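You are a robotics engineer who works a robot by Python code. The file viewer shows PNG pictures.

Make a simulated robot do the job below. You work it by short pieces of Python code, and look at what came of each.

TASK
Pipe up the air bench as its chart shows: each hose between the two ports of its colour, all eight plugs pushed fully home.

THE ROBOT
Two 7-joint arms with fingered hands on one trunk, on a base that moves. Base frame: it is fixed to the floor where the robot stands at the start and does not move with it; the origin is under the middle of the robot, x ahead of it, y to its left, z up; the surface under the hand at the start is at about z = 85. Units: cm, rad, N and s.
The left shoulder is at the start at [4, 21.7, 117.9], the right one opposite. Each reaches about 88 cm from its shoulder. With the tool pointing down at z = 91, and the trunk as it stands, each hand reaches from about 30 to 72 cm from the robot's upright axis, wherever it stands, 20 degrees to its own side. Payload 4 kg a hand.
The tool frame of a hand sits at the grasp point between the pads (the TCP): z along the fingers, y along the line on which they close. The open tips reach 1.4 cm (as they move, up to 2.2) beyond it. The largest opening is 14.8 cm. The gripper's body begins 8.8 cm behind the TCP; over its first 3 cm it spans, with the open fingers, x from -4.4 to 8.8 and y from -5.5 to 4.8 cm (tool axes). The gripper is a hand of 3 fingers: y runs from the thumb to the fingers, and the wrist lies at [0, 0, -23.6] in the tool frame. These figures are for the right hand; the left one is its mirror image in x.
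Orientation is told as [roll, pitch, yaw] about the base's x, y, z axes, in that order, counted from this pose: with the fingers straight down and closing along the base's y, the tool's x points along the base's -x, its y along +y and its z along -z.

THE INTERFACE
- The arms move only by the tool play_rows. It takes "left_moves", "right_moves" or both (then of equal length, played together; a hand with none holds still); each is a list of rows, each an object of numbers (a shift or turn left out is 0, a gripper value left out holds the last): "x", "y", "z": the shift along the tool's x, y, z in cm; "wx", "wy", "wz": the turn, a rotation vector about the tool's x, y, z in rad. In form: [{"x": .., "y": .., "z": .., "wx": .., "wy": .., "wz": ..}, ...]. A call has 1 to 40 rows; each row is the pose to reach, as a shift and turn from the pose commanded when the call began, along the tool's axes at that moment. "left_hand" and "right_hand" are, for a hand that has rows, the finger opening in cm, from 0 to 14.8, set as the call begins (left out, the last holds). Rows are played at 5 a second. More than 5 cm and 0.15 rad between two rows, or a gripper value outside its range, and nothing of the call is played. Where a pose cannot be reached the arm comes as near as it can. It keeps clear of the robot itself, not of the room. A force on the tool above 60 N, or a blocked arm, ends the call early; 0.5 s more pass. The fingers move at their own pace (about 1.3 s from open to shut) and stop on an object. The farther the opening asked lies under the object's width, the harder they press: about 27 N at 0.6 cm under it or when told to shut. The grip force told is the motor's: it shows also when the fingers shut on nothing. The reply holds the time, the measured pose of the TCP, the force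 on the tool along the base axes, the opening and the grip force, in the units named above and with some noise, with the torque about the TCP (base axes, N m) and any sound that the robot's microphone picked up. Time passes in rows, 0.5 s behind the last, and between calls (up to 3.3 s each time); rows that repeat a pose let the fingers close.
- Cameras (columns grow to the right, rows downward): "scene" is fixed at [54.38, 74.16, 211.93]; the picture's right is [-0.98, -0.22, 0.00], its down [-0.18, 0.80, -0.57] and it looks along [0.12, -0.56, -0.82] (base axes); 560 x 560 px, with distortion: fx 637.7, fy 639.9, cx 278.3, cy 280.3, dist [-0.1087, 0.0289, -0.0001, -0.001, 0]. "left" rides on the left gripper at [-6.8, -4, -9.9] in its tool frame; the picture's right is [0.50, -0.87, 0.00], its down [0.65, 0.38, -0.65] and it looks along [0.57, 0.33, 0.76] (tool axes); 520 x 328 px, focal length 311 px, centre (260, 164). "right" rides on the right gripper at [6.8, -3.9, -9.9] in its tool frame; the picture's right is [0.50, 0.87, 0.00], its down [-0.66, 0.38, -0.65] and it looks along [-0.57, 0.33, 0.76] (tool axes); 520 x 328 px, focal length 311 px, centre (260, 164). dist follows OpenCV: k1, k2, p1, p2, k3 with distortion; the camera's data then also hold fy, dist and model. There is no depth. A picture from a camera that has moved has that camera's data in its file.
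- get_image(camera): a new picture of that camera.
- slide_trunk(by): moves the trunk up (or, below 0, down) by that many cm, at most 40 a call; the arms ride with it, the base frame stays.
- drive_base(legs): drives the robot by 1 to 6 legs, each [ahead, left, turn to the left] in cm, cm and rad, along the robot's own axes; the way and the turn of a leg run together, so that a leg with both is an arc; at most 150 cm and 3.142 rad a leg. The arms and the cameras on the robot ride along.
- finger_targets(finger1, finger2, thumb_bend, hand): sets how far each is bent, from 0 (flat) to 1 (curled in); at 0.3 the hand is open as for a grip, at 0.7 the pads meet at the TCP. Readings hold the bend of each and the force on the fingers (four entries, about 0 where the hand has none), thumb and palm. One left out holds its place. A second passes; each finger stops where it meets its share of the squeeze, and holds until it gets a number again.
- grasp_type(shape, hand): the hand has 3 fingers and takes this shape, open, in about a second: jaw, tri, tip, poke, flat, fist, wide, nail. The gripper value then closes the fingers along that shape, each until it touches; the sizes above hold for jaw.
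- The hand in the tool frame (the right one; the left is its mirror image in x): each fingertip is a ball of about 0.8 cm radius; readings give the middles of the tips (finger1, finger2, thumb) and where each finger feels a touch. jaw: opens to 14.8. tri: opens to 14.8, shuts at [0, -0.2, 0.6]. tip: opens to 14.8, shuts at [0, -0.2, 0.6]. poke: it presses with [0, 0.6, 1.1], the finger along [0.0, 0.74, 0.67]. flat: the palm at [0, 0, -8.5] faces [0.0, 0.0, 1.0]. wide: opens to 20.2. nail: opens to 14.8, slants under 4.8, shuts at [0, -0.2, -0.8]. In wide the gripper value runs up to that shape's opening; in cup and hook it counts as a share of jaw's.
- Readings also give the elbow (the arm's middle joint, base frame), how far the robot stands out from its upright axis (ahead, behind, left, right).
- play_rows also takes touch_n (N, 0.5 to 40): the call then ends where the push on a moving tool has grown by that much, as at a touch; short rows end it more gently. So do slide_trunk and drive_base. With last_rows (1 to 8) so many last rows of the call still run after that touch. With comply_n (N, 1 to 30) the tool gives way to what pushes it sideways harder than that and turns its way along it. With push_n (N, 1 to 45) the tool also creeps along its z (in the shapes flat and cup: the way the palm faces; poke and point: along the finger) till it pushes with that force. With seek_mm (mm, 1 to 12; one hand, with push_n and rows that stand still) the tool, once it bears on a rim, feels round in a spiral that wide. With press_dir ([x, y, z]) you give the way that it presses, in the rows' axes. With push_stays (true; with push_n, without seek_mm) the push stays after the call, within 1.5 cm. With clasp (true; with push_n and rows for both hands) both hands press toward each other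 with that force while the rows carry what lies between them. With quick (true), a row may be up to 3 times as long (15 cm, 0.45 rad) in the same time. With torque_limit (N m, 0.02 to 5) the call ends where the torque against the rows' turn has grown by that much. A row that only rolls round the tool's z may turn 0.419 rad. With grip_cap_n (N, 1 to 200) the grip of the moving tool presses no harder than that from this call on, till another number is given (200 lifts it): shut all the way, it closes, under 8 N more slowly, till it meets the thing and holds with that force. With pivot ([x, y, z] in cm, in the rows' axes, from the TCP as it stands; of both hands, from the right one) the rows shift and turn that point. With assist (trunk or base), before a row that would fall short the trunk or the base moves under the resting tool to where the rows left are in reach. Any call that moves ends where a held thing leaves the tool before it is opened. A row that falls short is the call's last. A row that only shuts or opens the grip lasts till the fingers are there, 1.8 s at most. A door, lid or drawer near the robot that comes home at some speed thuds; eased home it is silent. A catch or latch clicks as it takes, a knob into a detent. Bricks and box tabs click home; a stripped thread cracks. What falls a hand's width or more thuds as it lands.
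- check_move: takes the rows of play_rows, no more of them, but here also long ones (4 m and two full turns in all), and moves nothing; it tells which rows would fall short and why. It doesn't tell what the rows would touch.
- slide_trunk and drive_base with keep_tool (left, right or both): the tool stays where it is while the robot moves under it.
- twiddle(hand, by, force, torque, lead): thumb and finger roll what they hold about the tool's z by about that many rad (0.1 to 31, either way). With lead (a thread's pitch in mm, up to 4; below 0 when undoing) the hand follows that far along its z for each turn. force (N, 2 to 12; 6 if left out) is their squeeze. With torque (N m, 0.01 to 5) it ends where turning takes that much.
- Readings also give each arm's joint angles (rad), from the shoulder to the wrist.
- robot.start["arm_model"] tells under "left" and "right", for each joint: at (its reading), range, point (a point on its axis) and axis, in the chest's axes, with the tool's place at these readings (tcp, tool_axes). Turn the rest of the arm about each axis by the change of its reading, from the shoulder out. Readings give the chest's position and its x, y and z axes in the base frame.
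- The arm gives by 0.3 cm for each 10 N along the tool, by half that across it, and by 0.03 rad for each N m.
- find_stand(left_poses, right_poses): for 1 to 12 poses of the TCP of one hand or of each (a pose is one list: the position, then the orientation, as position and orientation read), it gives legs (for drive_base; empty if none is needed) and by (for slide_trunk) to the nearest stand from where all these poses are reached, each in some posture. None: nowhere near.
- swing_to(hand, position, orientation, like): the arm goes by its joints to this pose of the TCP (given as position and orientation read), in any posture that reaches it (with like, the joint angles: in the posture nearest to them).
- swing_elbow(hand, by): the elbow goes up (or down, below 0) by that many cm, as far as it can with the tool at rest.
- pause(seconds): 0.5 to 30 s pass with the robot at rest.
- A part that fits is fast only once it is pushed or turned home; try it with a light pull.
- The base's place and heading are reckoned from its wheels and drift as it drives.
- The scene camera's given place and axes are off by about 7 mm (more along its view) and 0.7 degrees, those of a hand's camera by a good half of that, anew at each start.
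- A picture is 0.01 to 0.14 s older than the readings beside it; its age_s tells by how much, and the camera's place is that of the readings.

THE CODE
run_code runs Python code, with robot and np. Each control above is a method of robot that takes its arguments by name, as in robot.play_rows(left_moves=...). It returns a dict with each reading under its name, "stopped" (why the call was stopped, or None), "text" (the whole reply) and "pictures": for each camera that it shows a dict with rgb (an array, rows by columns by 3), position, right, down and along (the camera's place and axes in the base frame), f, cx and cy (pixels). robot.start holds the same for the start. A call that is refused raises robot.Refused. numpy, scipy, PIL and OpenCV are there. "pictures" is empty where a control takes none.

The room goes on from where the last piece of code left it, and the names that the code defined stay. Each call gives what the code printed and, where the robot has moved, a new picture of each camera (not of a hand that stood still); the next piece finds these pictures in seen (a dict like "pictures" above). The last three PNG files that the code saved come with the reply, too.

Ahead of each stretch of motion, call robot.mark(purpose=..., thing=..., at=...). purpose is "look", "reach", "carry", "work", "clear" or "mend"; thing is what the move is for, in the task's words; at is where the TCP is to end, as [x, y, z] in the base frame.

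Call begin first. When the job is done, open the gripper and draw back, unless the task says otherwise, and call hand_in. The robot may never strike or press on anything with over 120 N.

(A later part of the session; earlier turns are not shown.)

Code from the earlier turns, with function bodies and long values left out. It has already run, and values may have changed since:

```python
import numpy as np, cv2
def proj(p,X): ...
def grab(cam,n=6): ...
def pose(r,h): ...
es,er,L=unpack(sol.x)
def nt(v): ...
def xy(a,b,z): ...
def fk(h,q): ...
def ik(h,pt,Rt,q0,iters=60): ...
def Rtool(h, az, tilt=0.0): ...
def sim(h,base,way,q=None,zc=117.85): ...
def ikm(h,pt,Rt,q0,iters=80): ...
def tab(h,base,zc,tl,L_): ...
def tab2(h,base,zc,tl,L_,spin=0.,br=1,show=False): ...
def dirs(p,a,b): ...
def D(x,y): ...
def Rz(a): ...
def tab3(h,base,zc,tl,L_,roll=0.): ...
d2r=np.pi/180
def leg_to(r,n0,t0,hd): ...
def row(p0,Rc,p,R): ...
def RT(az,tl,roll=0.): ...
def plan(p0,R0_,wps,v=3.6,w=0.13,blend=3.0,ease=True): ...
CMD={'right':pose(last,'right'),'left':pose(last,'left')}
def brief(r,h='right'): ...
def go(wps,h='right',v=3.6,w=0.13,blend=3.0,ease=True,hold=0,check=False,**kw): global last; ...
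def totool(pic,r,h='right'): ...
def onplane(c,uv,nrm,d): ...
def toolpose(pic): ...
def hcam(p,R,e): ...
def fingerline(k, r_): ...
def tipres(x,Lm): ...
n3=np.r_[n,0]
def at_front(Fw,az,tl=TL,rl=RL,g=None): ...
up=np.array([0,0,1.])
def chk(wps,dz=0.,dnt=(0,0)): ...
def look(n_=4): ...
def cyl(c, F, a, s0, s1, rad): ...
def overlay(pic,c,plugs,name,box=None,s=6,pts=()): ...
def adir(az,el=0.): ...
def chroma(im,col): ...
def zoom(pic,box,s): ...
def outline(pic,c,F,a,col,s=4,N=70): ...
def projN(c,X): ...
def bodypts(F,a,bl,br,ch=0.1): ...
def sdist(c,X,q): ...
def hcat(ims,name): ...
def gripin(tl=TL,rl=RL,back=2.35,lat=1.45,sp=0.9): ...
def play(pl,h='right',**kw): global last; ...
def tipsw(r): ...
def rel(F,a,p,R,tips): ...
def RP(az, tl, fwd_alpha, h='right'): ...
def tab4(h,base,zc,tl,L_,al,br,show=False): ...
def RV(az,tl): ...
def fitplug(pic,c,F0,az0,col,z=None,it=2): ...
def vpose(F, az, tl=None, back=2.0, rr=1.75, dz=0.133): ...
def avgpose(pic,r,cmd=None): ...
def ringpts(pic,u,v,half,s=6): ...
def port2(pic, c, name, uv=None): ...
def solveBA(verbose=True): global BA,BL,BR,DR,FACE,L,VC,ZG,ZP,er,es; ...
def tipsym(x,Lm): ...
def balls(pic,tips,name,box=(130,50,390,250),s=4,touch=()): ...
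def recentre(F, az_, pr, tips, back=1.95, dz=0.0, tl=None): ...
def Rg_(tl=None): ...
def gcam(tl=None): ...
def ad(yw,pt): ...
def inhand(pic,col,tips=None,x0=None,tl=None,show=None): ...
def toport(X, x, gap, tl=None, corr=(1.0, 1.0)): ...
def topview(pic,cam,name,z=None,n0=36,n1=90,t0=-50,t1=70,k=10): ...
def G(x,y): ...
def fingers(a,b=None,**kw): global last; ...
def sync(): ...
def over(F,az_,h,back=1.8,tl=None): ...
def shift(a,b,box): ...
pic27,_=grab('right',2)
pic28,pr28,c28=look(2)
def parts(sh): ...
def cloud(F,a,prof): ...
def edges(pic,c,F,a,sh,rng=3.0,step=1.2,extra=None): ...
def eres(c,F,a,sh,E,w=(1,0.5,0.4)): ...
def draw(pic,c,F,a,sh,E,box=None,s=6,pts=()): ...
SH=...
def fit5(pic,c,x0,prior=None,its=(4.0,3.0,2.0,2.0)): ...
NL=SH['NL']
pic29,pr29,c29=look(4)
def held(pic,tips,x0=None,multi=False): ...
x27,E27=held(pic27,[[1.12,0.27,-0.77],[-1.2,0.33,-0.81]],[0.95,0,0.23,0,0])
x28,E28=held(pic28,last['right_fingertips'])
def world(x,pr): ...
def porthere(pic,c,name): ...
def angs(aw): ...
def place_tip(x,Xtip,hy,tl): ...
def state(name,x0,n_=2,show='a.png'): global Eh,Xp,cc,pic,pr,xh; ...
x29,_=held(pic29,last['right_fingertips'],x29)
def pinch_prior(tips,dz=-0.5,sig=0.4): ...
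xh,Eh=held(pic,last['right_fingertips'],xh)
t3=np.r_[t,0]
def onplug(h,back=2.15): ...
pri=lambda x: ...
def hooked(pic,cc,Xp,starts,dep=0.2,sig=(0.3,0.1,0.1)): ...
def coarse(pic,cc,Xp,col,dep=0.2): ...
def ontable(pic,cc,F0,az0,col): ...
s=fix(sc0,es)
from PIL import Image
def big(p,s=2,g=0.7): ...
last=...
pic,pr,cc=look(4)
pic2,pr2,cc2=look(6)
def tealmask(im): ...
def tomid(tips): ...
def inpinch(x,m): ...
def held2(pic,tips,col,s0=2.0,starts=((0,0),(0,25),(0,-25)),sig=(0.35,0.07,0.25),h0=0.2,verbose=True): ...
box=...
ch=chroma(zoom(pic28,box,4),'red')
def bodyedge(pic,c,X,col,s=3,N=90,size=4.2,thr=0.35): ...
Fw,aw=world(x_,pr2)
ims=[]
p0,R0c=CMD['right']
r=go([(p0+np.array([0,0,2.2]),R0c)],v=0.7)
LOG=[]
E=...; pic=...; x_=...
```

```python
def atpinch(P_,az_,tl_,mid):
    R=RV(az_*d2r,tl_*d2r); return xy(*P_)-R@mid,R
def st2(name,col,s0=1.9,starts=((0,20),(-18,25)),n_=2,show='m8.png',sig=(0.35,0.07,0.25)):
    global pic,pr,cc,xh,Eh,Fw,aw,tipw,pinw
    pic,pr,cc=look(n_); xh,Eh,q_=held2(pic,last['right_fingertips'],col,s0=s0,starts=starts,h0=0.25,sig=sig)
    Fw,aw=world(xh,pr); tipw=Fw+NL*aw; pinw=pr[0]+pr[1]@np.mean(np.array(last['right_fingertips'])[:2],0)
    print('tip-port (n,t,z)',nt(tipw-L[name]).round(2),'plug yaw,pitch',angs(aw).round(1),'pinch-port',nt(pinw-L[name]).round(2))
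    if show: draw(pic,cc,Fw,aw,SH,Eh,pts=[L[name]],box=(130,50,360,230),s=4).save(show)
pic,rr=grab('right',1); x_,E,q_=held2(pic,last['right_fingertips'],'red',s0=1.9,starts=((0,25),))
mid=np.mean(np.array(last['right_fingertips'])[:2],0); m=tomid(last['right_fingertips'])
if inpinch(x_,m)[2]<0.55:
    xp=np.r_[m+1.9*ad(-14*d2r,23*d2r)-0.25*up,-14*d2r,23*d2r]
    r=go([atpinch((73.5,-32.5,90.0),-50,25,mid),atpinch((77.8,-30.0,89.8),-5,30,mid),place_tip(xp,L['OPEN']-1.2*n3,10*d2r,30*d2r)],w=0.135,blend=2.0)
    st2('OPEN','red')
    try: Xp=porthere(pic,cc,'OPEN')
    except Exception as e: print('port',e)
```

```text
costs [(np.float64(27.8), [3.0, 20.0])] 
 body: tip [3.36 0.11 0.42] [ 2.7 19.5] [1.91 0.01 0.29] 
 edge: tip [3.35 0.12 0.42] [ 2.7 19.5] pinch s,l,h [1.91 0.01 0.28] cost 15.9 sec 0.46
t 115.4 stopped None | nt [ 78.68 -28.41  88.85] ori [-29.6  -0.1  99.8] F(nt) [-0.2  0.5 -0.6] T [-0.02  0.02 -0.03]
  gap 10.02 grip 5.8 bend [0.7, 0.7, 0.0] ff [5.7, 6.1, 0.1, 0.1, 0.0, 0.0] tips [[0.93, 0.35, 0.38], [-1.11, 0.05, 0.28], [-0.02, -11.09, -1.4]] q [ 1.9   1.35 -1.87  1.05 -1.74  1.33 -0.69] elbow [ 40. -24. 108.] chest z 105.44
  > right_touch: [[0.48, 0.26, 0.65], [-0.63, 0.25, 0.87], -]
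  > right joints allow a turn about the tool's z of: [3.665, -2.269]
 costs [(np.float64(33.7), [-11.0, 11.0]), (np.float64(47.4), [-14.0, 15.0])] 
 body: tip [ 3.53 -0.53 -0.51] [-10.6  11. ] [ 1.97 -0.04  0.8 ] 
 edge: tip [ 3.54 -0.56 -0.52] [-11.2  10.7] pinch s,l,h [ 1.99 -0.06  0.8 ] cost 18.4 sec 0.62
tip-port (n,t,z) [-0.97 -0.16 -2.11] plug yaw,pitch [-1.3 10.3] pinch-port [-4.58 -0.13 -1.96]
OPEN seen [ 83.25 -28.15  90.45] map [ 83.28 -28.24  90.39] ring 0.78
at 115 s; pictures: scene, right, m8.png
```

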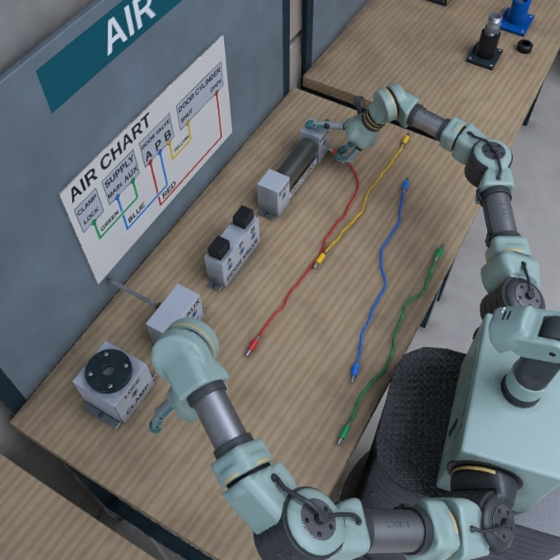

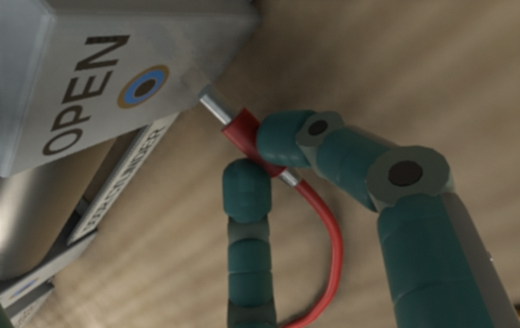

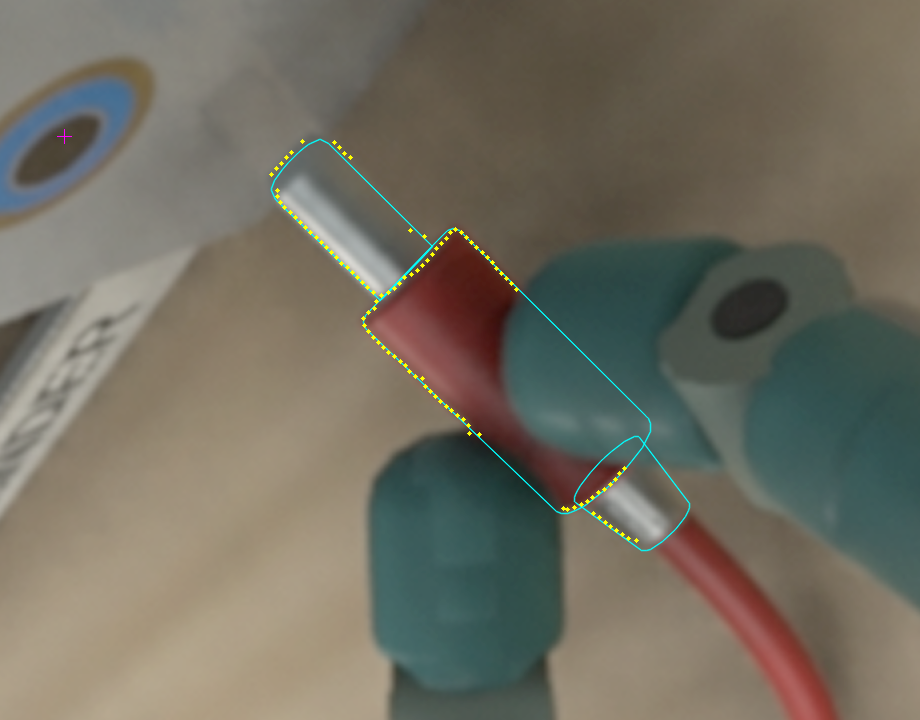

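```python
picA,xA=pic,xh
for k in range(2):
    pic,rr=grab('right',2); x_,E,q_=held2(pic,last['right_fingertips'],'red',s0=1.9,starts=((-11,11),),h0=0.7); print(rr['text'], [k_ for k_ in rr], rr['pictures']['right'].get('age_s'))
print(np.abs(pic['rgb'].astype(float)-picA['rgb']).mean())
hcat([Image.fromarray(np.clip(255*(zoom(p_,(180,70,340,220),5)/255.)**0.6,0,255).astype(np.uint8)) for p_ in (picA,pic)],'m9.png')
```

```text
costs [(np.float64(30.6), [-11.0, 11.0])] 
 body: tip [ 3.52 -0.6  -0.46] [-11.2  10.7] [ 1.99 -0.01  0.74] 
 edge: tip [ 3.55 -0.55 -0.52] [-11.1  10.8] pinch s,l,h [ 2.   -0.06  0.81] cost 11.7 sec 0.45
taken ['stopped', 'text', 'taken', 'pictures'] 0.046
 costs [(np.float64(31.4), [-11.0, 11.0])] 
 body: tip [ 3.52 -0.6  -0.45] [-11.   10.8] [1.99 0.   0.74] 
 edge: tip [ 3.55 -0.56 -0.51] [-11.3  10.7] pinch s,l,h [ 2.   -0.05  0.8 ] cost 14.7 sec 0.37
taken ['stopped', 'text', 'taken', 'pictures'] 0.046
1.590296669793621
at 115 s; pictures: m9.png
```

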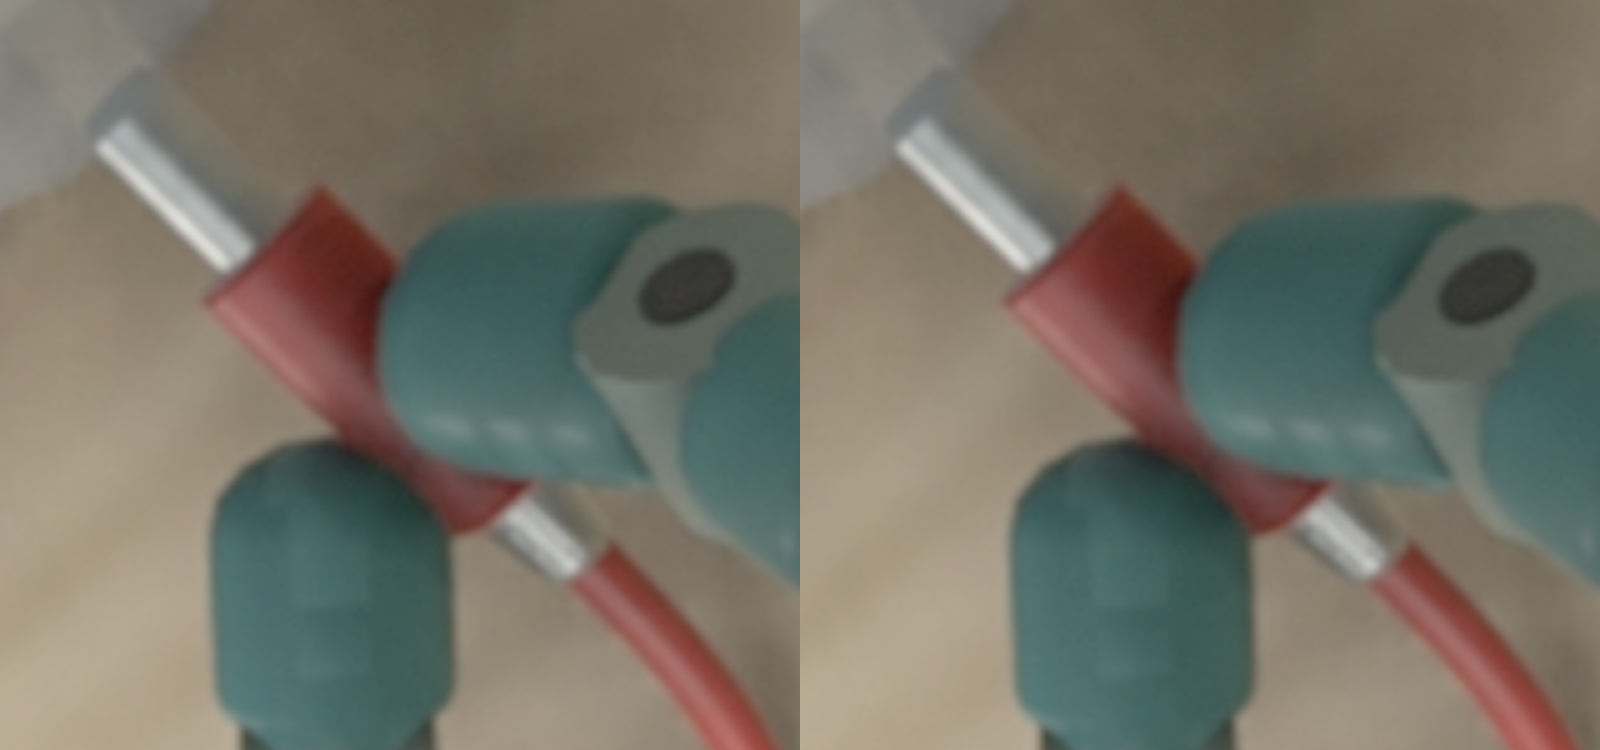

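```python
def shift_(d,v=1.0,**kw):
    p0,Rc=CMD['right']; return go([(p0+d,Rc)],v=v,**kw)
d=Xp+xy(-0.5,0,-0.15)-tipw
p0,Rc=CMD['right']; r=play([(p0+d*f_,Rc) for f_ in (0.35,0.8,1.0)])
st2('OPEN','red',starts=((-11,11),(-15,25)),sig=(0.35,0.07,0.6))
print('tip-seen',nt(tipw-Xp).round(2))
```

```text
t 116.4 stopped None | nt [ 79.27 -28.08  90.84] ori [-29.6  -0.1  99.8] F(nt) [-0.5 -0.5  0.9] T [ 0.02 -0.03 -0.05]
  gap 10.02 grip 5.9 bend [0.7, 0.7, 0.0] ff [5.7, 6.1, 0.0, 0.0, 0.0, 0.0] tips [[0.93, 0.35, 0.38], [-1.11, 0.05, 0.28], [-0.02, -11.09, -1.4]] q [ 1.97  1.33 -1.92  1.03 -1.75  1.37 -0.7 ] elbow [ 40. -24. 109.] chest z 105.71
  > right_touch: [[0.49, 0.19, 0.66], [-0.6, 0.26, 0.87], -]
  > right joints allow a turn about the tool's z of: [3.665, -2.269]
 costs [(np.float64(27.7), [-10.0, 11.0]), (np.float64(28.2), [-10.0, 11.0])] 
 body: tip [ 3.55 -0.42 -0.61] [-10.   11.4] [ 1.95 -0.11  0.92] 
 edge: tip [ 3.47 -0.66 -0.29] [-14.1  15.7] pinch s,l,h [ 1.92 -0.12  0.87] cost 11.7 sec 0.71
tip-port (n,t,z) [-0.47  0.11  0.14] plug yaw,pitch [-4.2 15.3] pinch-port [-4.02  0.26  0.07]
tip-seen [-0.44  0.02  0.08]
at 116 s; pictures: scene, right, m8.png
```

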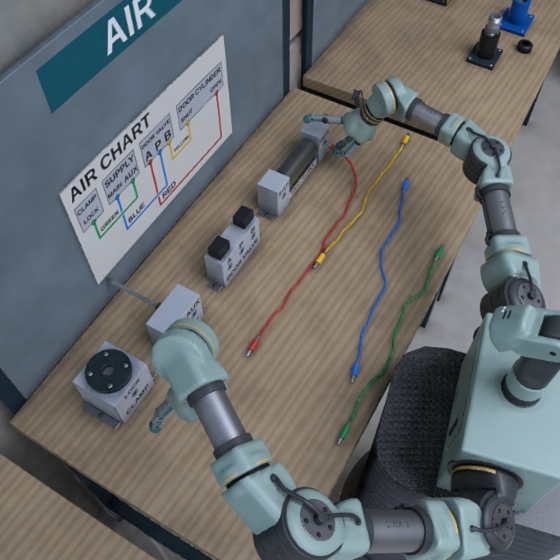

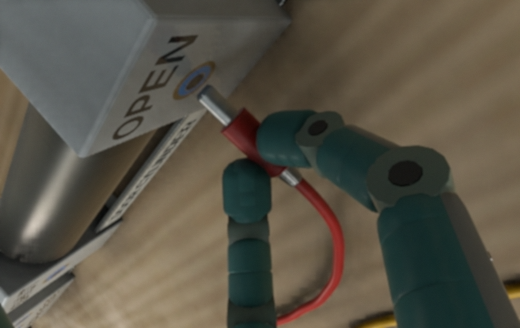

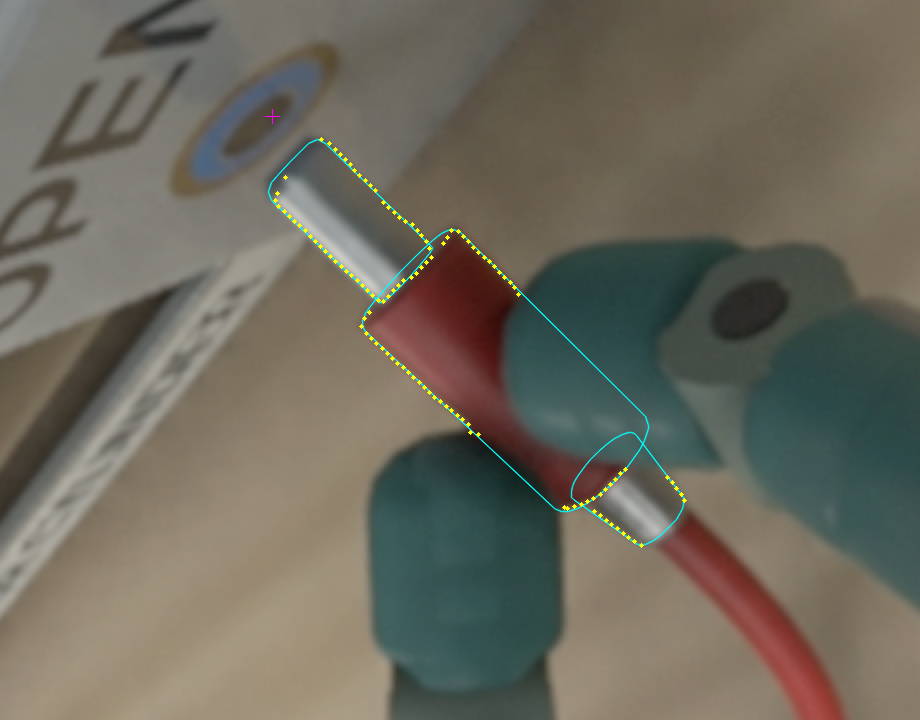

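```python
xm=(np.array(xA)*2+xh)/3; Fw,aw=world(xm,pr); tipw=Fw+NL*aw
try: Xp2=porthere(pic,cc,'OPEN')
except Exception as e: Xp2=Xp; print(e)
Xq=(Xp+Xp2)/2; print('tip-port',nt(tipw-Xq).round(2),angs(aw).round(1))
def about(tip_tool,Xtip,hy,tl_):
    R=RV(hy*d2r,tl_*d2r); return Xtip-R@tip_tool,R
tt=pr[1].T@(tipw-pr[0]); off=CMD['right'][0]-pr[0]; print('cmd-meas',nt(off).round(2))
W=[about(tt,Xq+off+xy(dn,0,dz),hy,tl_) for dn,dz,hy,tl_ in ((-0.25,-0.05,10,30),(0.05,0,10,30),(0.3,0.03,10,29),(0.45,0.03,11,26),(0.6,0,11.5,23),(0.75,0,12,20),(0.9,0,12,19))]
r=play(W,touch_n=5)
st2('OPEN','red',starts=((-11,11),),sig=(0.35,0.07,0.6))
```

```text
OPEN seen [ 83.34 -28.11  90.5 ] map [ 83.28 -28.24  90.39] ring 0.76
tip-port [-0.44  0.08 -0.1 ] [-2.3 12. ]
cmd-meas [0.06 0.33 0.94]
t 118.2 stopped stopped in row 6 (right hand): the force on the tool changed by as much as was asked; the commanded pose now lies on the row's line, as far along as the tool got | nt [ 79.93 -28.24  91.23] ori [-24.9   0.1 101. ] F(nt) [-1.   0.8 -0.3] T [ 0.02  0.01 -0.02]
  gap 10.09 grip 6.7 bend [0.7, 0.7, 0.0] ff [5.7, 7.2, 0.0, 0.0, 0.0, 0.0] tips [[0.88, 0.33, 0.43], [-1.1, 0.12, 0.36], [-0.02, -11.09, -1.4]] q [ 1.96  1.22 -1.94  0.85 -1.74  1.48 -0.84] elbow [ 43. -22. 110.] chest z 105.71
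  > right_touch: [[0.35, 0.44, 0.94], [-0.72, 0.36, 1.14], -]
  > right joints allow a turn about the tool's z of: [3.84, -2.094]
  > stopped in row 6 (right hand): the force on the tool changed by as much as was asked; the commanded pose now lies on the row's line, as far along as the tool got
 costs [(np.float64(30.2), [-8.0, 12.0])] 
 body: tip [ 3.41 -0.31 -0.62] [-8.3 11.5] [ 1.8  -0.07  0.85] 
 edge: tip [ 3.25 -0.65 -0.2 ] [-15.1  18.8] pinch s,l,h [ 1.7  -0.12  0.83] cost 9.6 sec 0.49
tip-port (n,t,z) [-0.04 -0.02  0.34] plug yaw,pitch [-3.7 13.9] pinch-port [-3.38  0.11  0.38]
at 118 s; pictures: scene, right, m8.png
```

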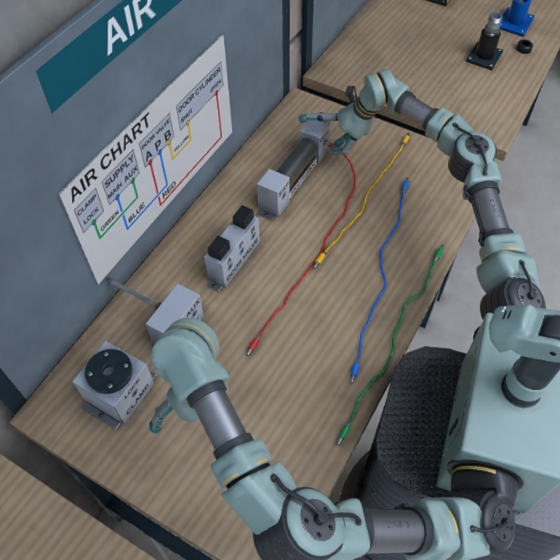

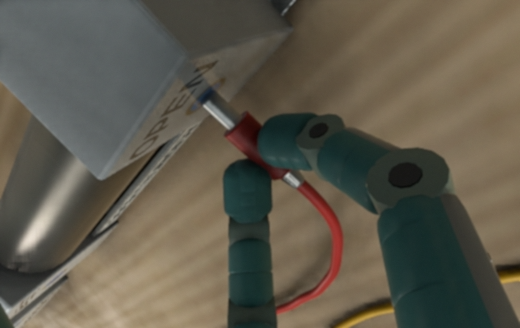

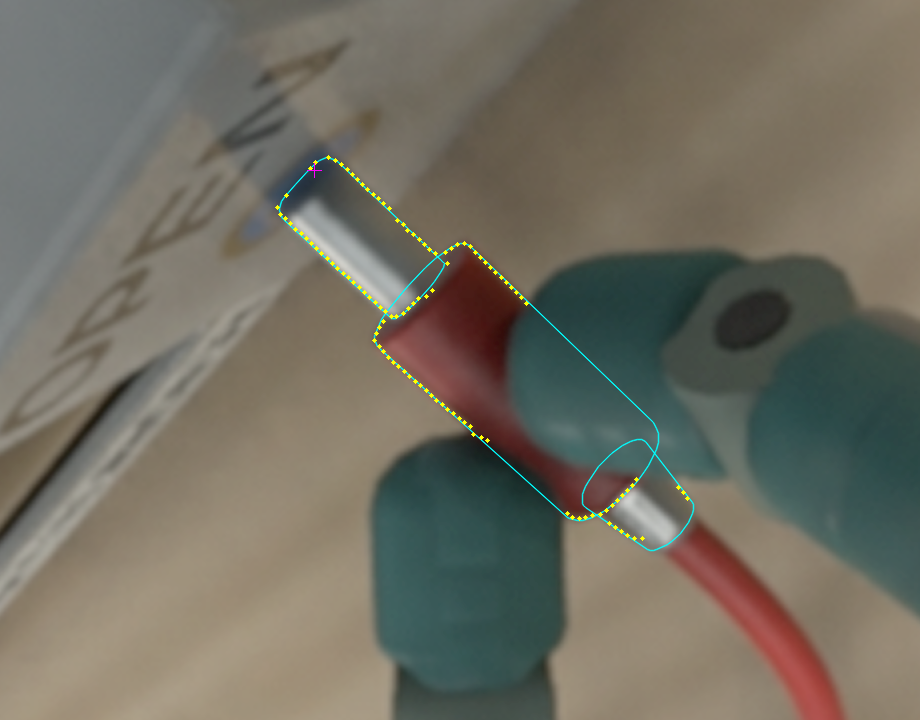

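```python
scn,_=grab('scene',12); u,v=proj(s,L['OPEN']); print(u,v)
box=(int(u)-14,int(v)-16,int(u)+34,int(v)+24); sc_=20
im=np.clip(255*(zoom(scn,box,sc_)/255.)**0.8,0,255).astype(np.uint8); im2=im.copy()
T=lambda q:((np.array(q)-np.array(box[:2]))*sc_-0.5).round().astype(np.int32)
for pf in parts(SH): cv2.polylines(im2,[cv2.convexHull(T([proj(s,X) for X in cloud(Fw,aw,pf)]))],True,(0,255,255),1,cv2.LINE_AA)
cv2.polylines(im2,[T([proj(s,L['OPEN']+0.78*(np.cos(a_)*t3+np.sin(a_)*up)) for a_ in np.linspace(0,6.28,30)])],True,(255,0,255),1,cv2.LINE_AA)
hcat([Image.fromarray(im),Image.fromarray(im2)],'m9.png')
pic,pr,cc=look(8); Image.fromarray(np.clip(255*(zoom(pic,(165,55,265,145),10)/255.)**0.6,0,255).astype(np.uint8)).save('m8.png'); print(nt(cc['position']-L['OPEN']))
```

```text
323.8186911178623 141.81648335826196
[-2.395 -6.598 10.51 ]
at 118 s; pictures: m9.png, m8.png
```

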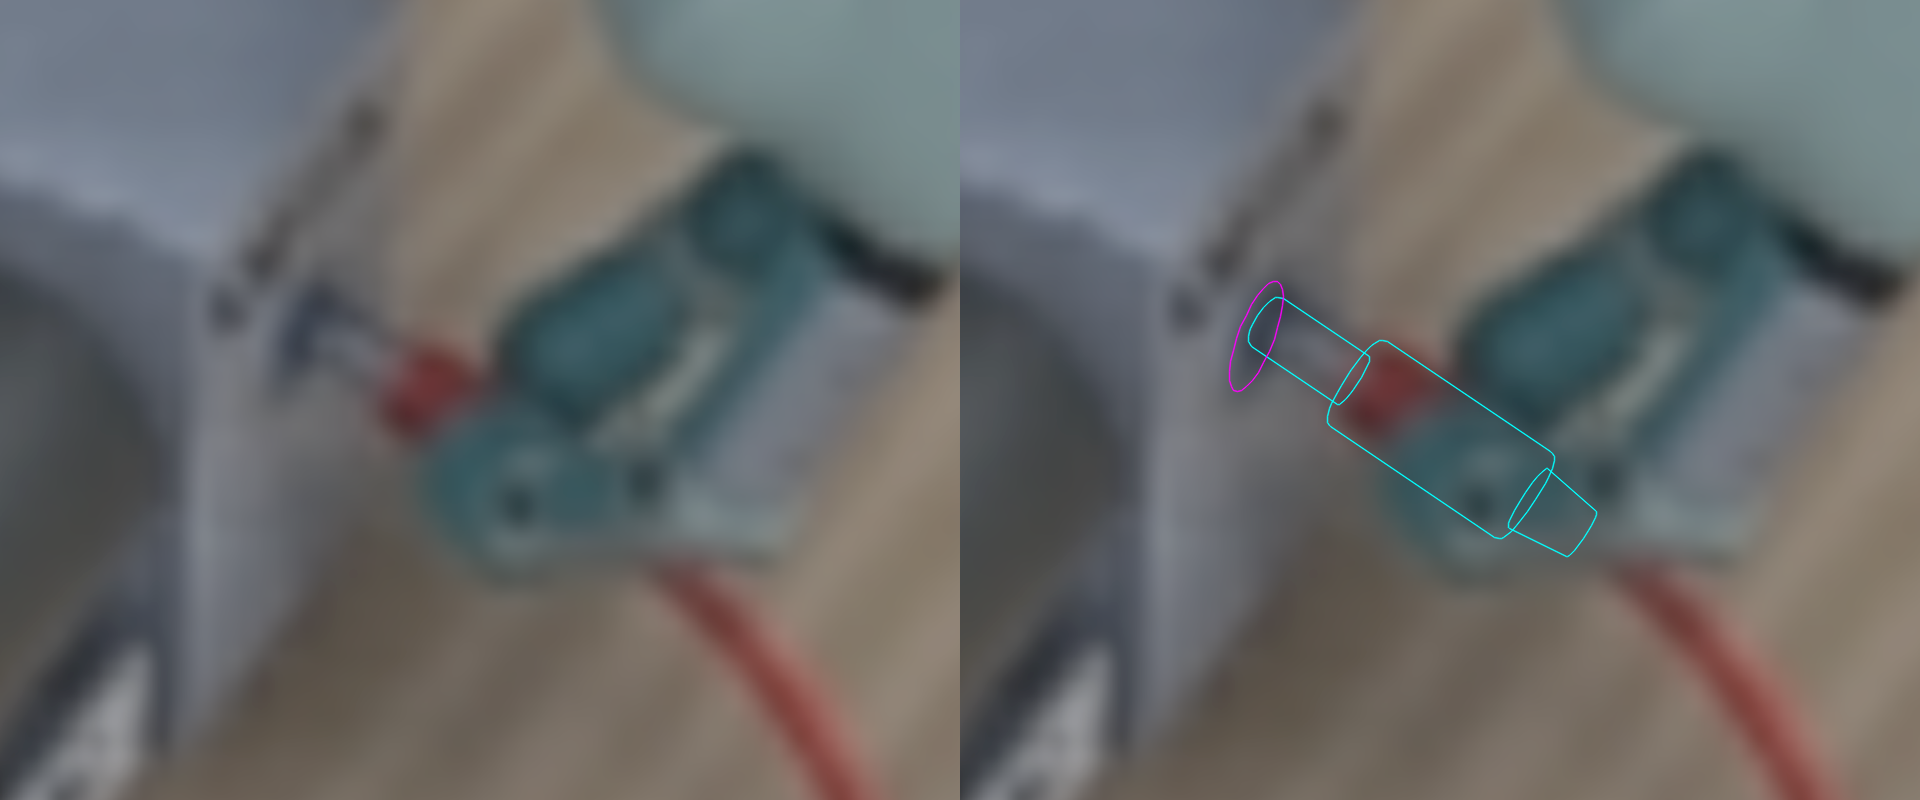

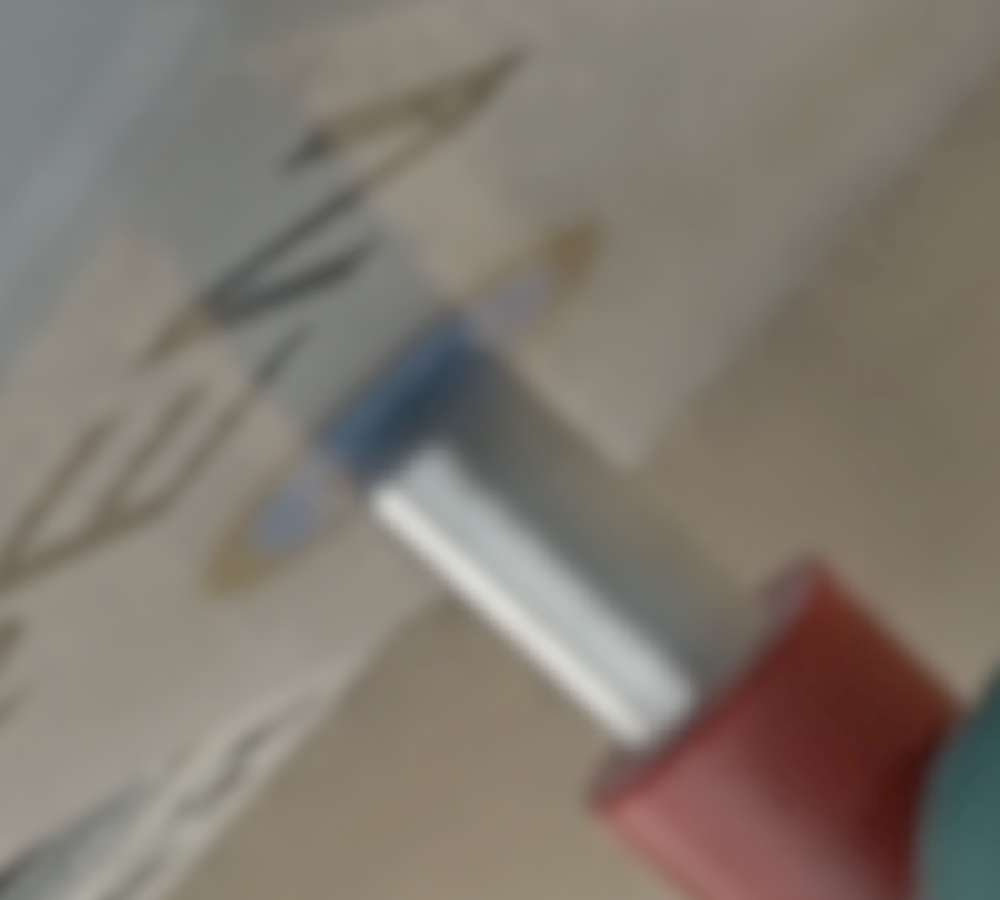

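```python
xB,picB=xh.copy(),pic
Fw,aw=world(xB,pr); tipw=Fw+NL*aw; print('tip-port',nt(tipw-Xq).round(2))
tt=pr[1].T@(tipw-pr[0]); off=CMD['right'][0]-pr[0]; print('cmd-meas',nt(off).round(2)); CMD['right']=(pr[0],CMD['right'][1])
W=[about(tt,Xq+xy(dn,dt,dz),hy,tl_) for dn,dt,dz,hy,tl_ in ((-0.3,-0.1,0.2,11,24),(-0.35,0,0.05,12,20),(-0.3,0,-0.02,13,17))]
r=play(W)
st2('OPEN','red',s0=1.7,starts=((-15,18),),sig=(0.35,0.07,0.6)); print('tip-hole',nt(tipw-Xq).round(2))
def diffim(a,b,box=(180,70,340,220),s_=4):
    A=zoom(a,box,s_).astype(float); B=zoom(b,box,s_).astype(float); f_=lambda X:Image.fromarray(np.clip(255*(X/255.)**0.6,0,255).astype(np.uint8))
    return [f_(A),f_(B),Image.fromarray(np.clip(128+3*(B-A),0,255).astype(np.uint8))]
hcat(diffim(picB,pic),'m9.png')
```

```text
tip-port [-0.06 -0.12  0.26]
cmd-meas [-0.03 -0.01  0.01]
t 120.2 stopped None | nt [ 79.83 -28.4   91.38] ori [-17.1   0.1 103.1] F(nt) [ 0.7 -0.3 -0.6] T [ 0.   -0.01 -0.02]
  gap 10.11 grip 5.9 bend [0.7, 0.71, 0.0] ff [6.3, 5.7, 0.1, 0.0, 0.0, 0.0] tips [[0.88, 0.33, 0.43], [-1.05, -0.11, 0.22], [-0.02, -11.09, -1.4]] q [ 1.93  1.07 -2.    0.58 -1.73  1.66 -1.06] elbow [ 47. -18. 111.] chest z 105.71
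  > right_touch: [[0.56, 0.49, 1.12], [-0.72, 0.07, 1.18], -]
  > right joints allow a turn about the tool's z of: [4.014, -1.92]
 costs [(np.float64(21.5), [-28.0, 23.0])] 
 body: tip [ 3.01 -1.3  -0.09] [-28.   23.3] [ 1.55 -0.16  1.05] 
 edge: tip [ 3.07 -1.33 -0.14] [-27.9  21.4] pinch s,l,h [ 1.64 -0.15  1.03] cost 14.2 sec 0.65
tip-port (n,t,z) [-0.19 -0.76  0.21] plug yaw,pitch [-13.1   9.9] pinch-port [-3.41 -0.06  0.69]
tip-hole [-0.21 -0.87  0.12]
at 120 s; pictures: scene, right, m8.png, m9.png
```

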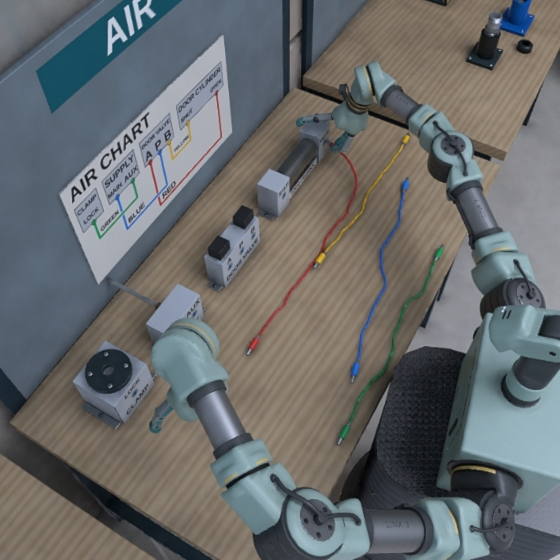

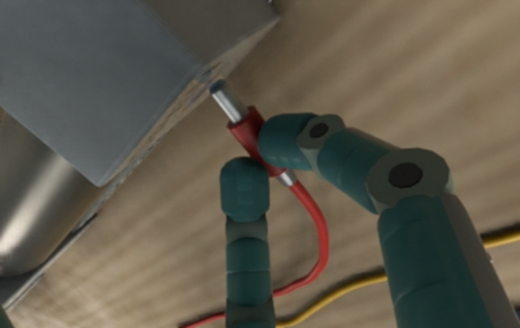

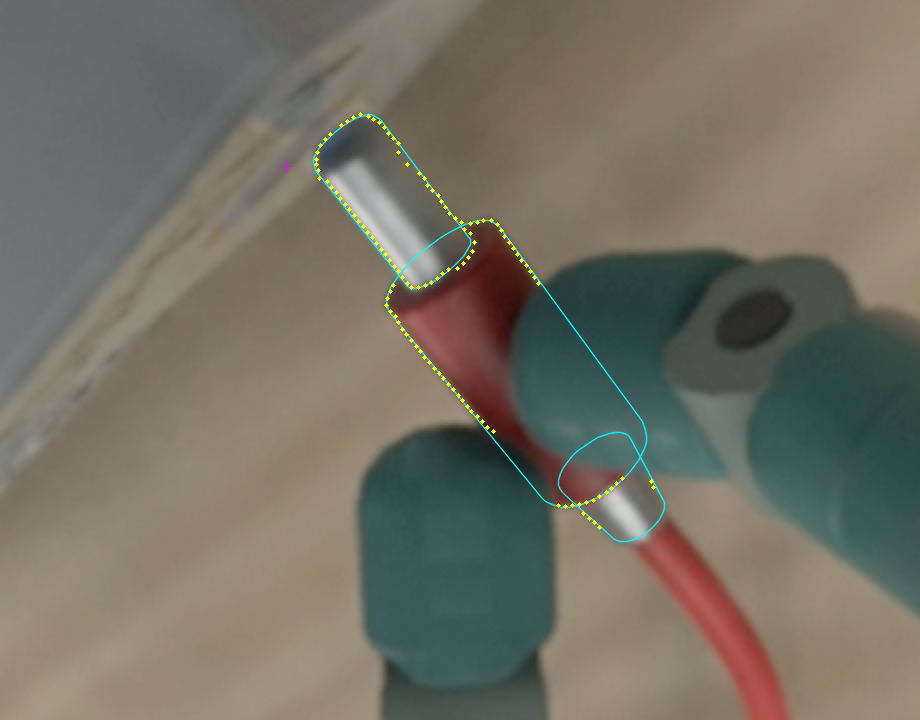

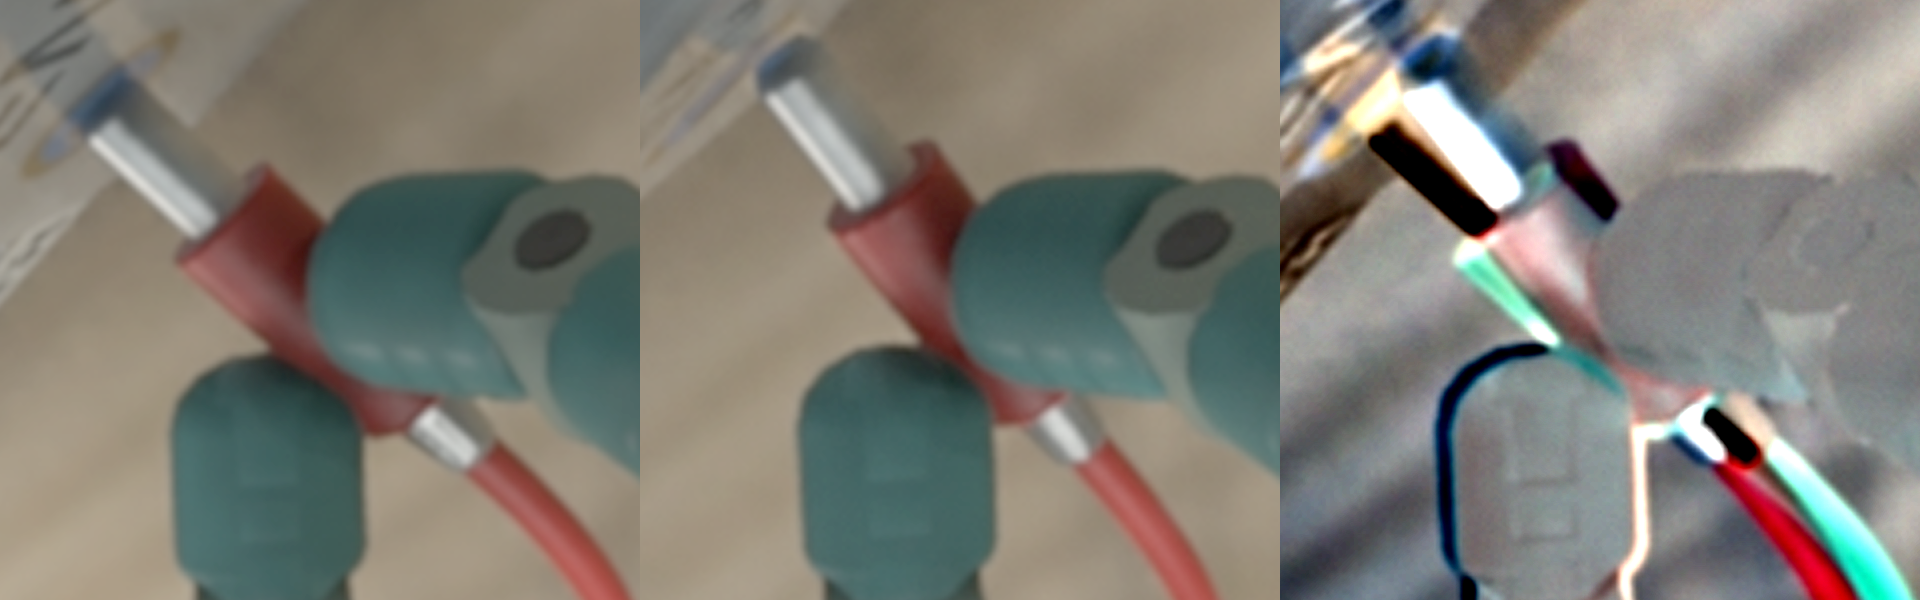

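```python
picC,xC=pic,xh.copy()
p0,Rc=CMD['right']; d0=Xq-tipw
W=[(p0+d0*0.5-0.3*aw*0.5-0.05*n3,Rc),(p0+d0-0.28*aw,Rc),(p0+d0-0.05*aw,Rc),(p0+d0+0.2*aw,Rc),(p0+d0+0.45*aw,Rc)]
r=play(W,touch_n=3)
st2('OPEN','red',s0=1.6,starts=((-28,21),),sig=(0.35,0.1,0.8)); print('tip-hole',nt(tipw-Xq).round(2))
hcat(diffim(picC,pic),'m9.png')
def sceneview(name,plugs=(),out='m7.png',sc_=16,n_=10):
    scn,_=grab('scene',n_); u,v=proj(s,L[name]); box=(int(u)-14,int(v)-16,int(u)+34,int(v)+24)
    im=np.clip(255*(zoom(scn,box,sc_)/255.)**0.8,0,255).astype(np.uint8); im2=im.copy(); T=lambda q:((np.array(q)-np.array(box[:2]))*sc_-0.5).round().astype(np.int32)
    for F_,a_ in plugs:
        for pf in parts(SH): cv2.polylines(im2,[cv2.convexHull(T([proj(s,X) for X in cloud(F_,a_,pf)]))],True,(0,255,255),1,cv2.LINE_AA)
    cv2.polylines(im2,[T([proj(s,L[name]+0.78*(np.cos(a_)*t3+np.sin(a_)*up)) for a_ in np.linspace(0,6.28,30)])],True,(255,0,255),1,cv2.LINE_AA)
    hcat([Image.fromarray(im),Image.fromarray(im2)],out)
sceneview('OPEN',[(Fw,aw)])
```

```text
t 121.6 stopped None | nt [ 80.35 -27.62  91.31] ori [-17.1   0.1 103.1] F(nt) [-1.  -0.8  1.3] T [ 0.   -0.01  0.  ]
  gap 10.18 grip 5.9 bend [0.7, 0.71, 0.0] ff [6.7, 5.7, 0.0, 0.0, 0.0, 0.0] tips [[0.91, 0.42, 0.4], [-1.05, -0.11, 0.22], [-0.02, -11.09, -1.4]] q [ 1.92  1.05 -2.    0.58 -1.73  1.66 -1.04] elbow [ 48. -18. 112.] chest z 105.71
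  > right_touch: [[0.46, 0.59, 1.07], [-0.64, 0.06, 1.23], -]
  > right joints allow a turn about the tool's z of: [4.014, -1.92]
 costs [(np.float64(208.6), [-94.0, 144.0])] 
 body: tip [-0.03 -2.1   6.44] [-93.9 143.7] [ 0.73  0.1  -6.76] 
 edge: tip [-0.08 -2.21  6.63] [-92.1 139.9] pinch s,l,h [ 1.22 -0.02 -6.8 ] cost 51.7 sec 0.61
tip-port (n,t,z) [-0.99 -1.16  7.38] plug yaw,pitch [90.6 38.4] pinch-port [-2.92  0.72  0.56]
tip-hole [-1.01 -1.27  7.3 ]
at 123 s; pictures: scene, right, m8.png, m9.png, m7.png
```

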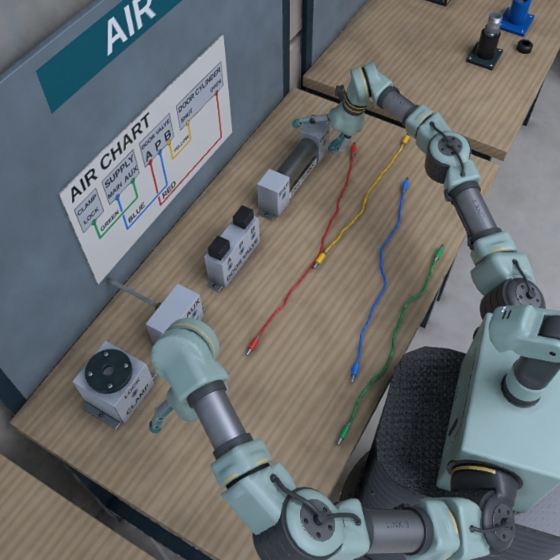

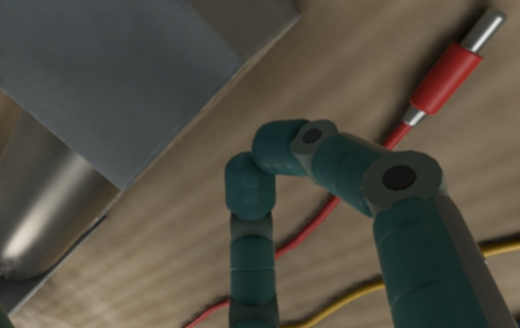

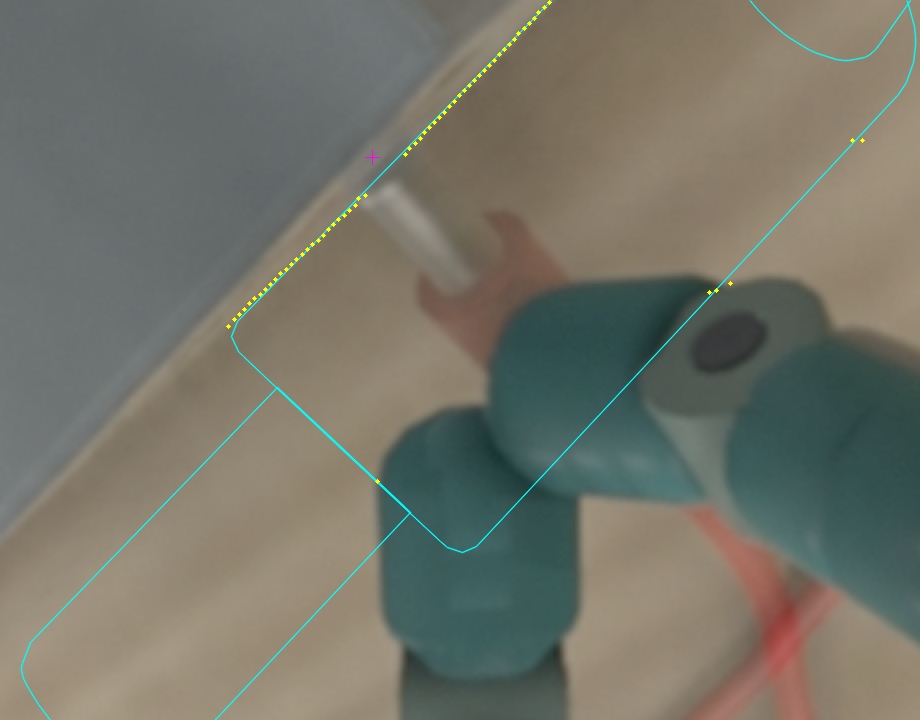

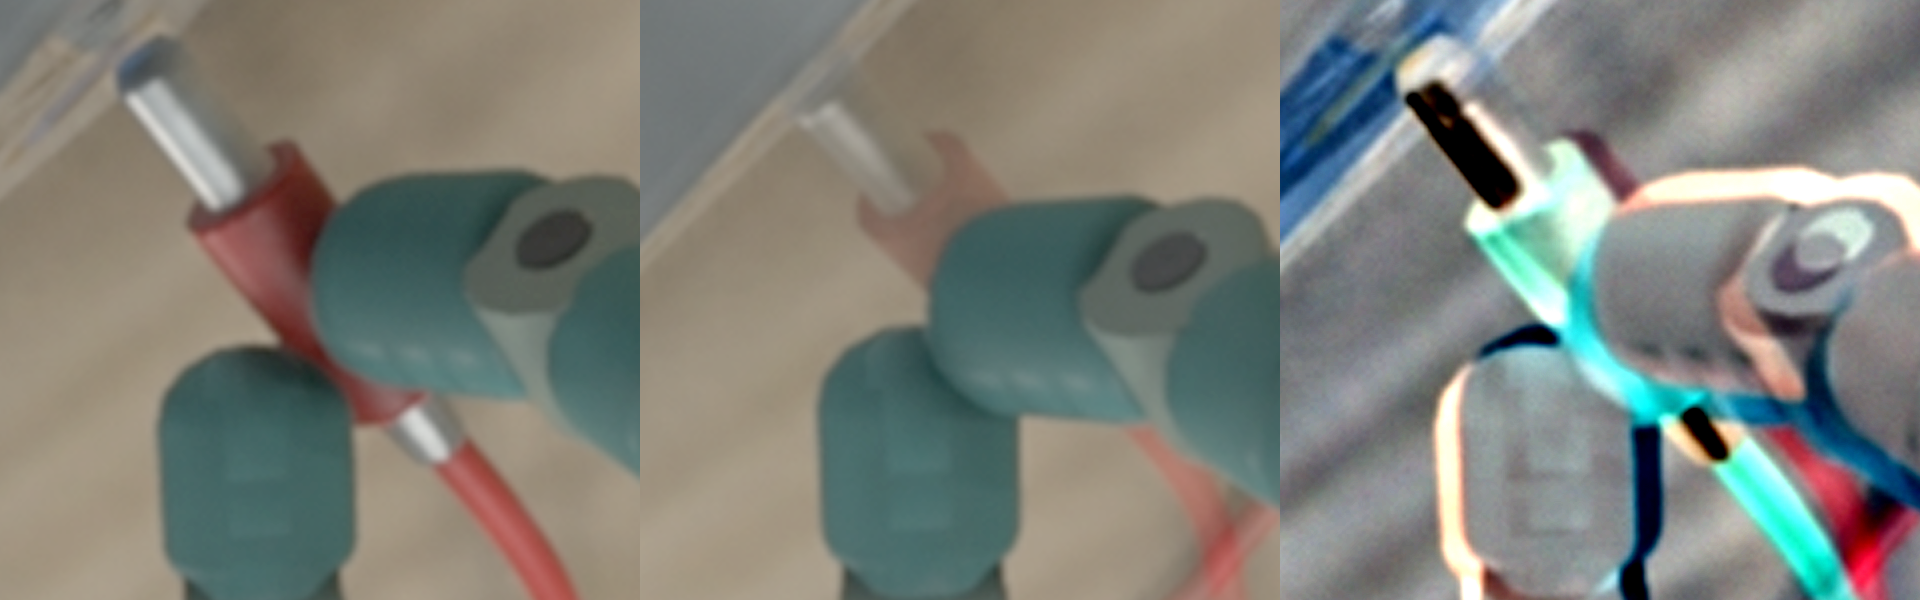

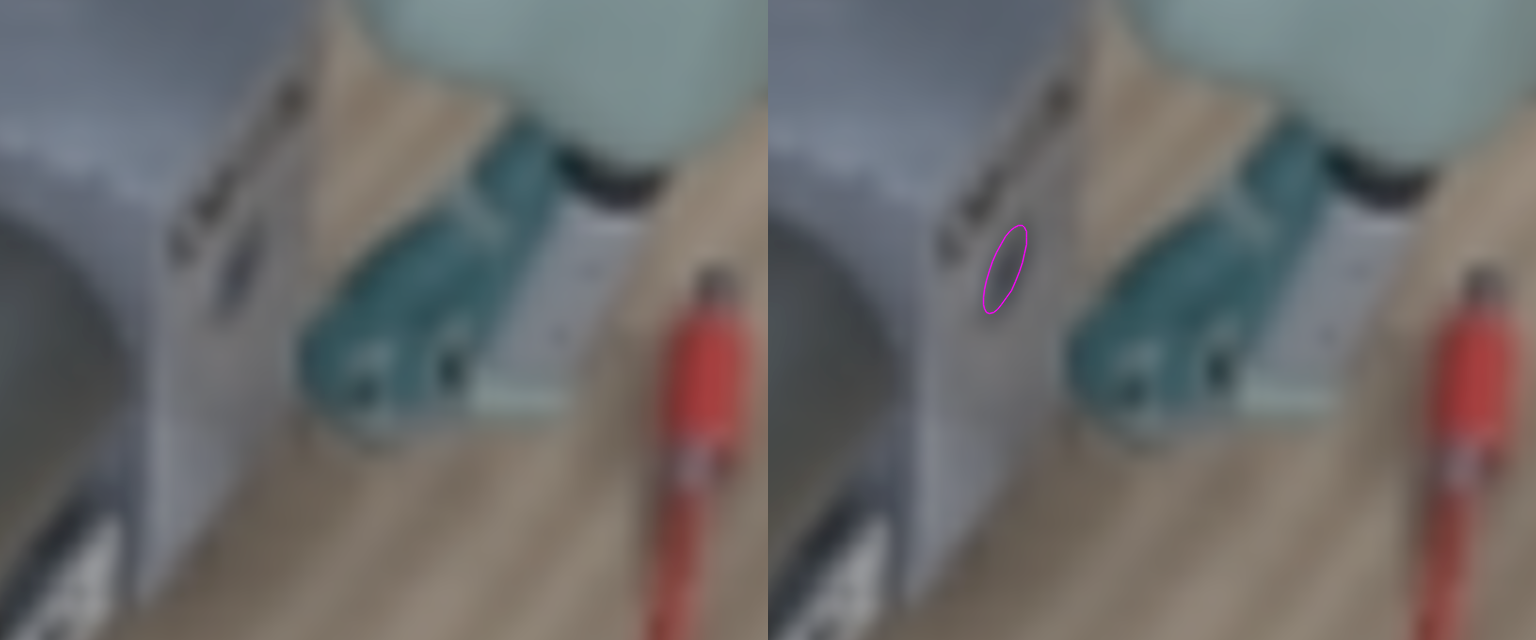

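```python
robot.mark(purpose='mend',thing='red hose, right plug',at=pose(last,'right')[0].round(1).tolist())
picD,prD,ccD=look(4)
r=fingers(1.0); picE,prE,ccE=look(4)
hcat([big(picD,1.5,0.6),big(picE,1.5,0.6)],'m8.png')
```

```text
t 124.0 stopped None | nt [ 80.42 -27.59  91.23] ori [-17.1   0.1 103.2] F(nt) [-0.7  0.3  0. ] T [-0.02 -0.03  0.02]
  gap 9.08 grip 0.0 bend [0.81, 0.93, 0.0] ff [0.0, 0.0, 0.0, 0.0, 0.0, 0.1] tips [[-0.9, -0.45, -0.93], [1.9, -1.29, -3.08], [-0.02, -11.09, -1.4]] q [ 1.92  1.05 -2.    0.58 -1.73  1.66 -1.04] elbow [ 48. -18. 111.] chest z 105.71
  > right_mean force: [-0.07, 0.1, 0.17]
at 124 s; pictures: scene, right, m8.png
```

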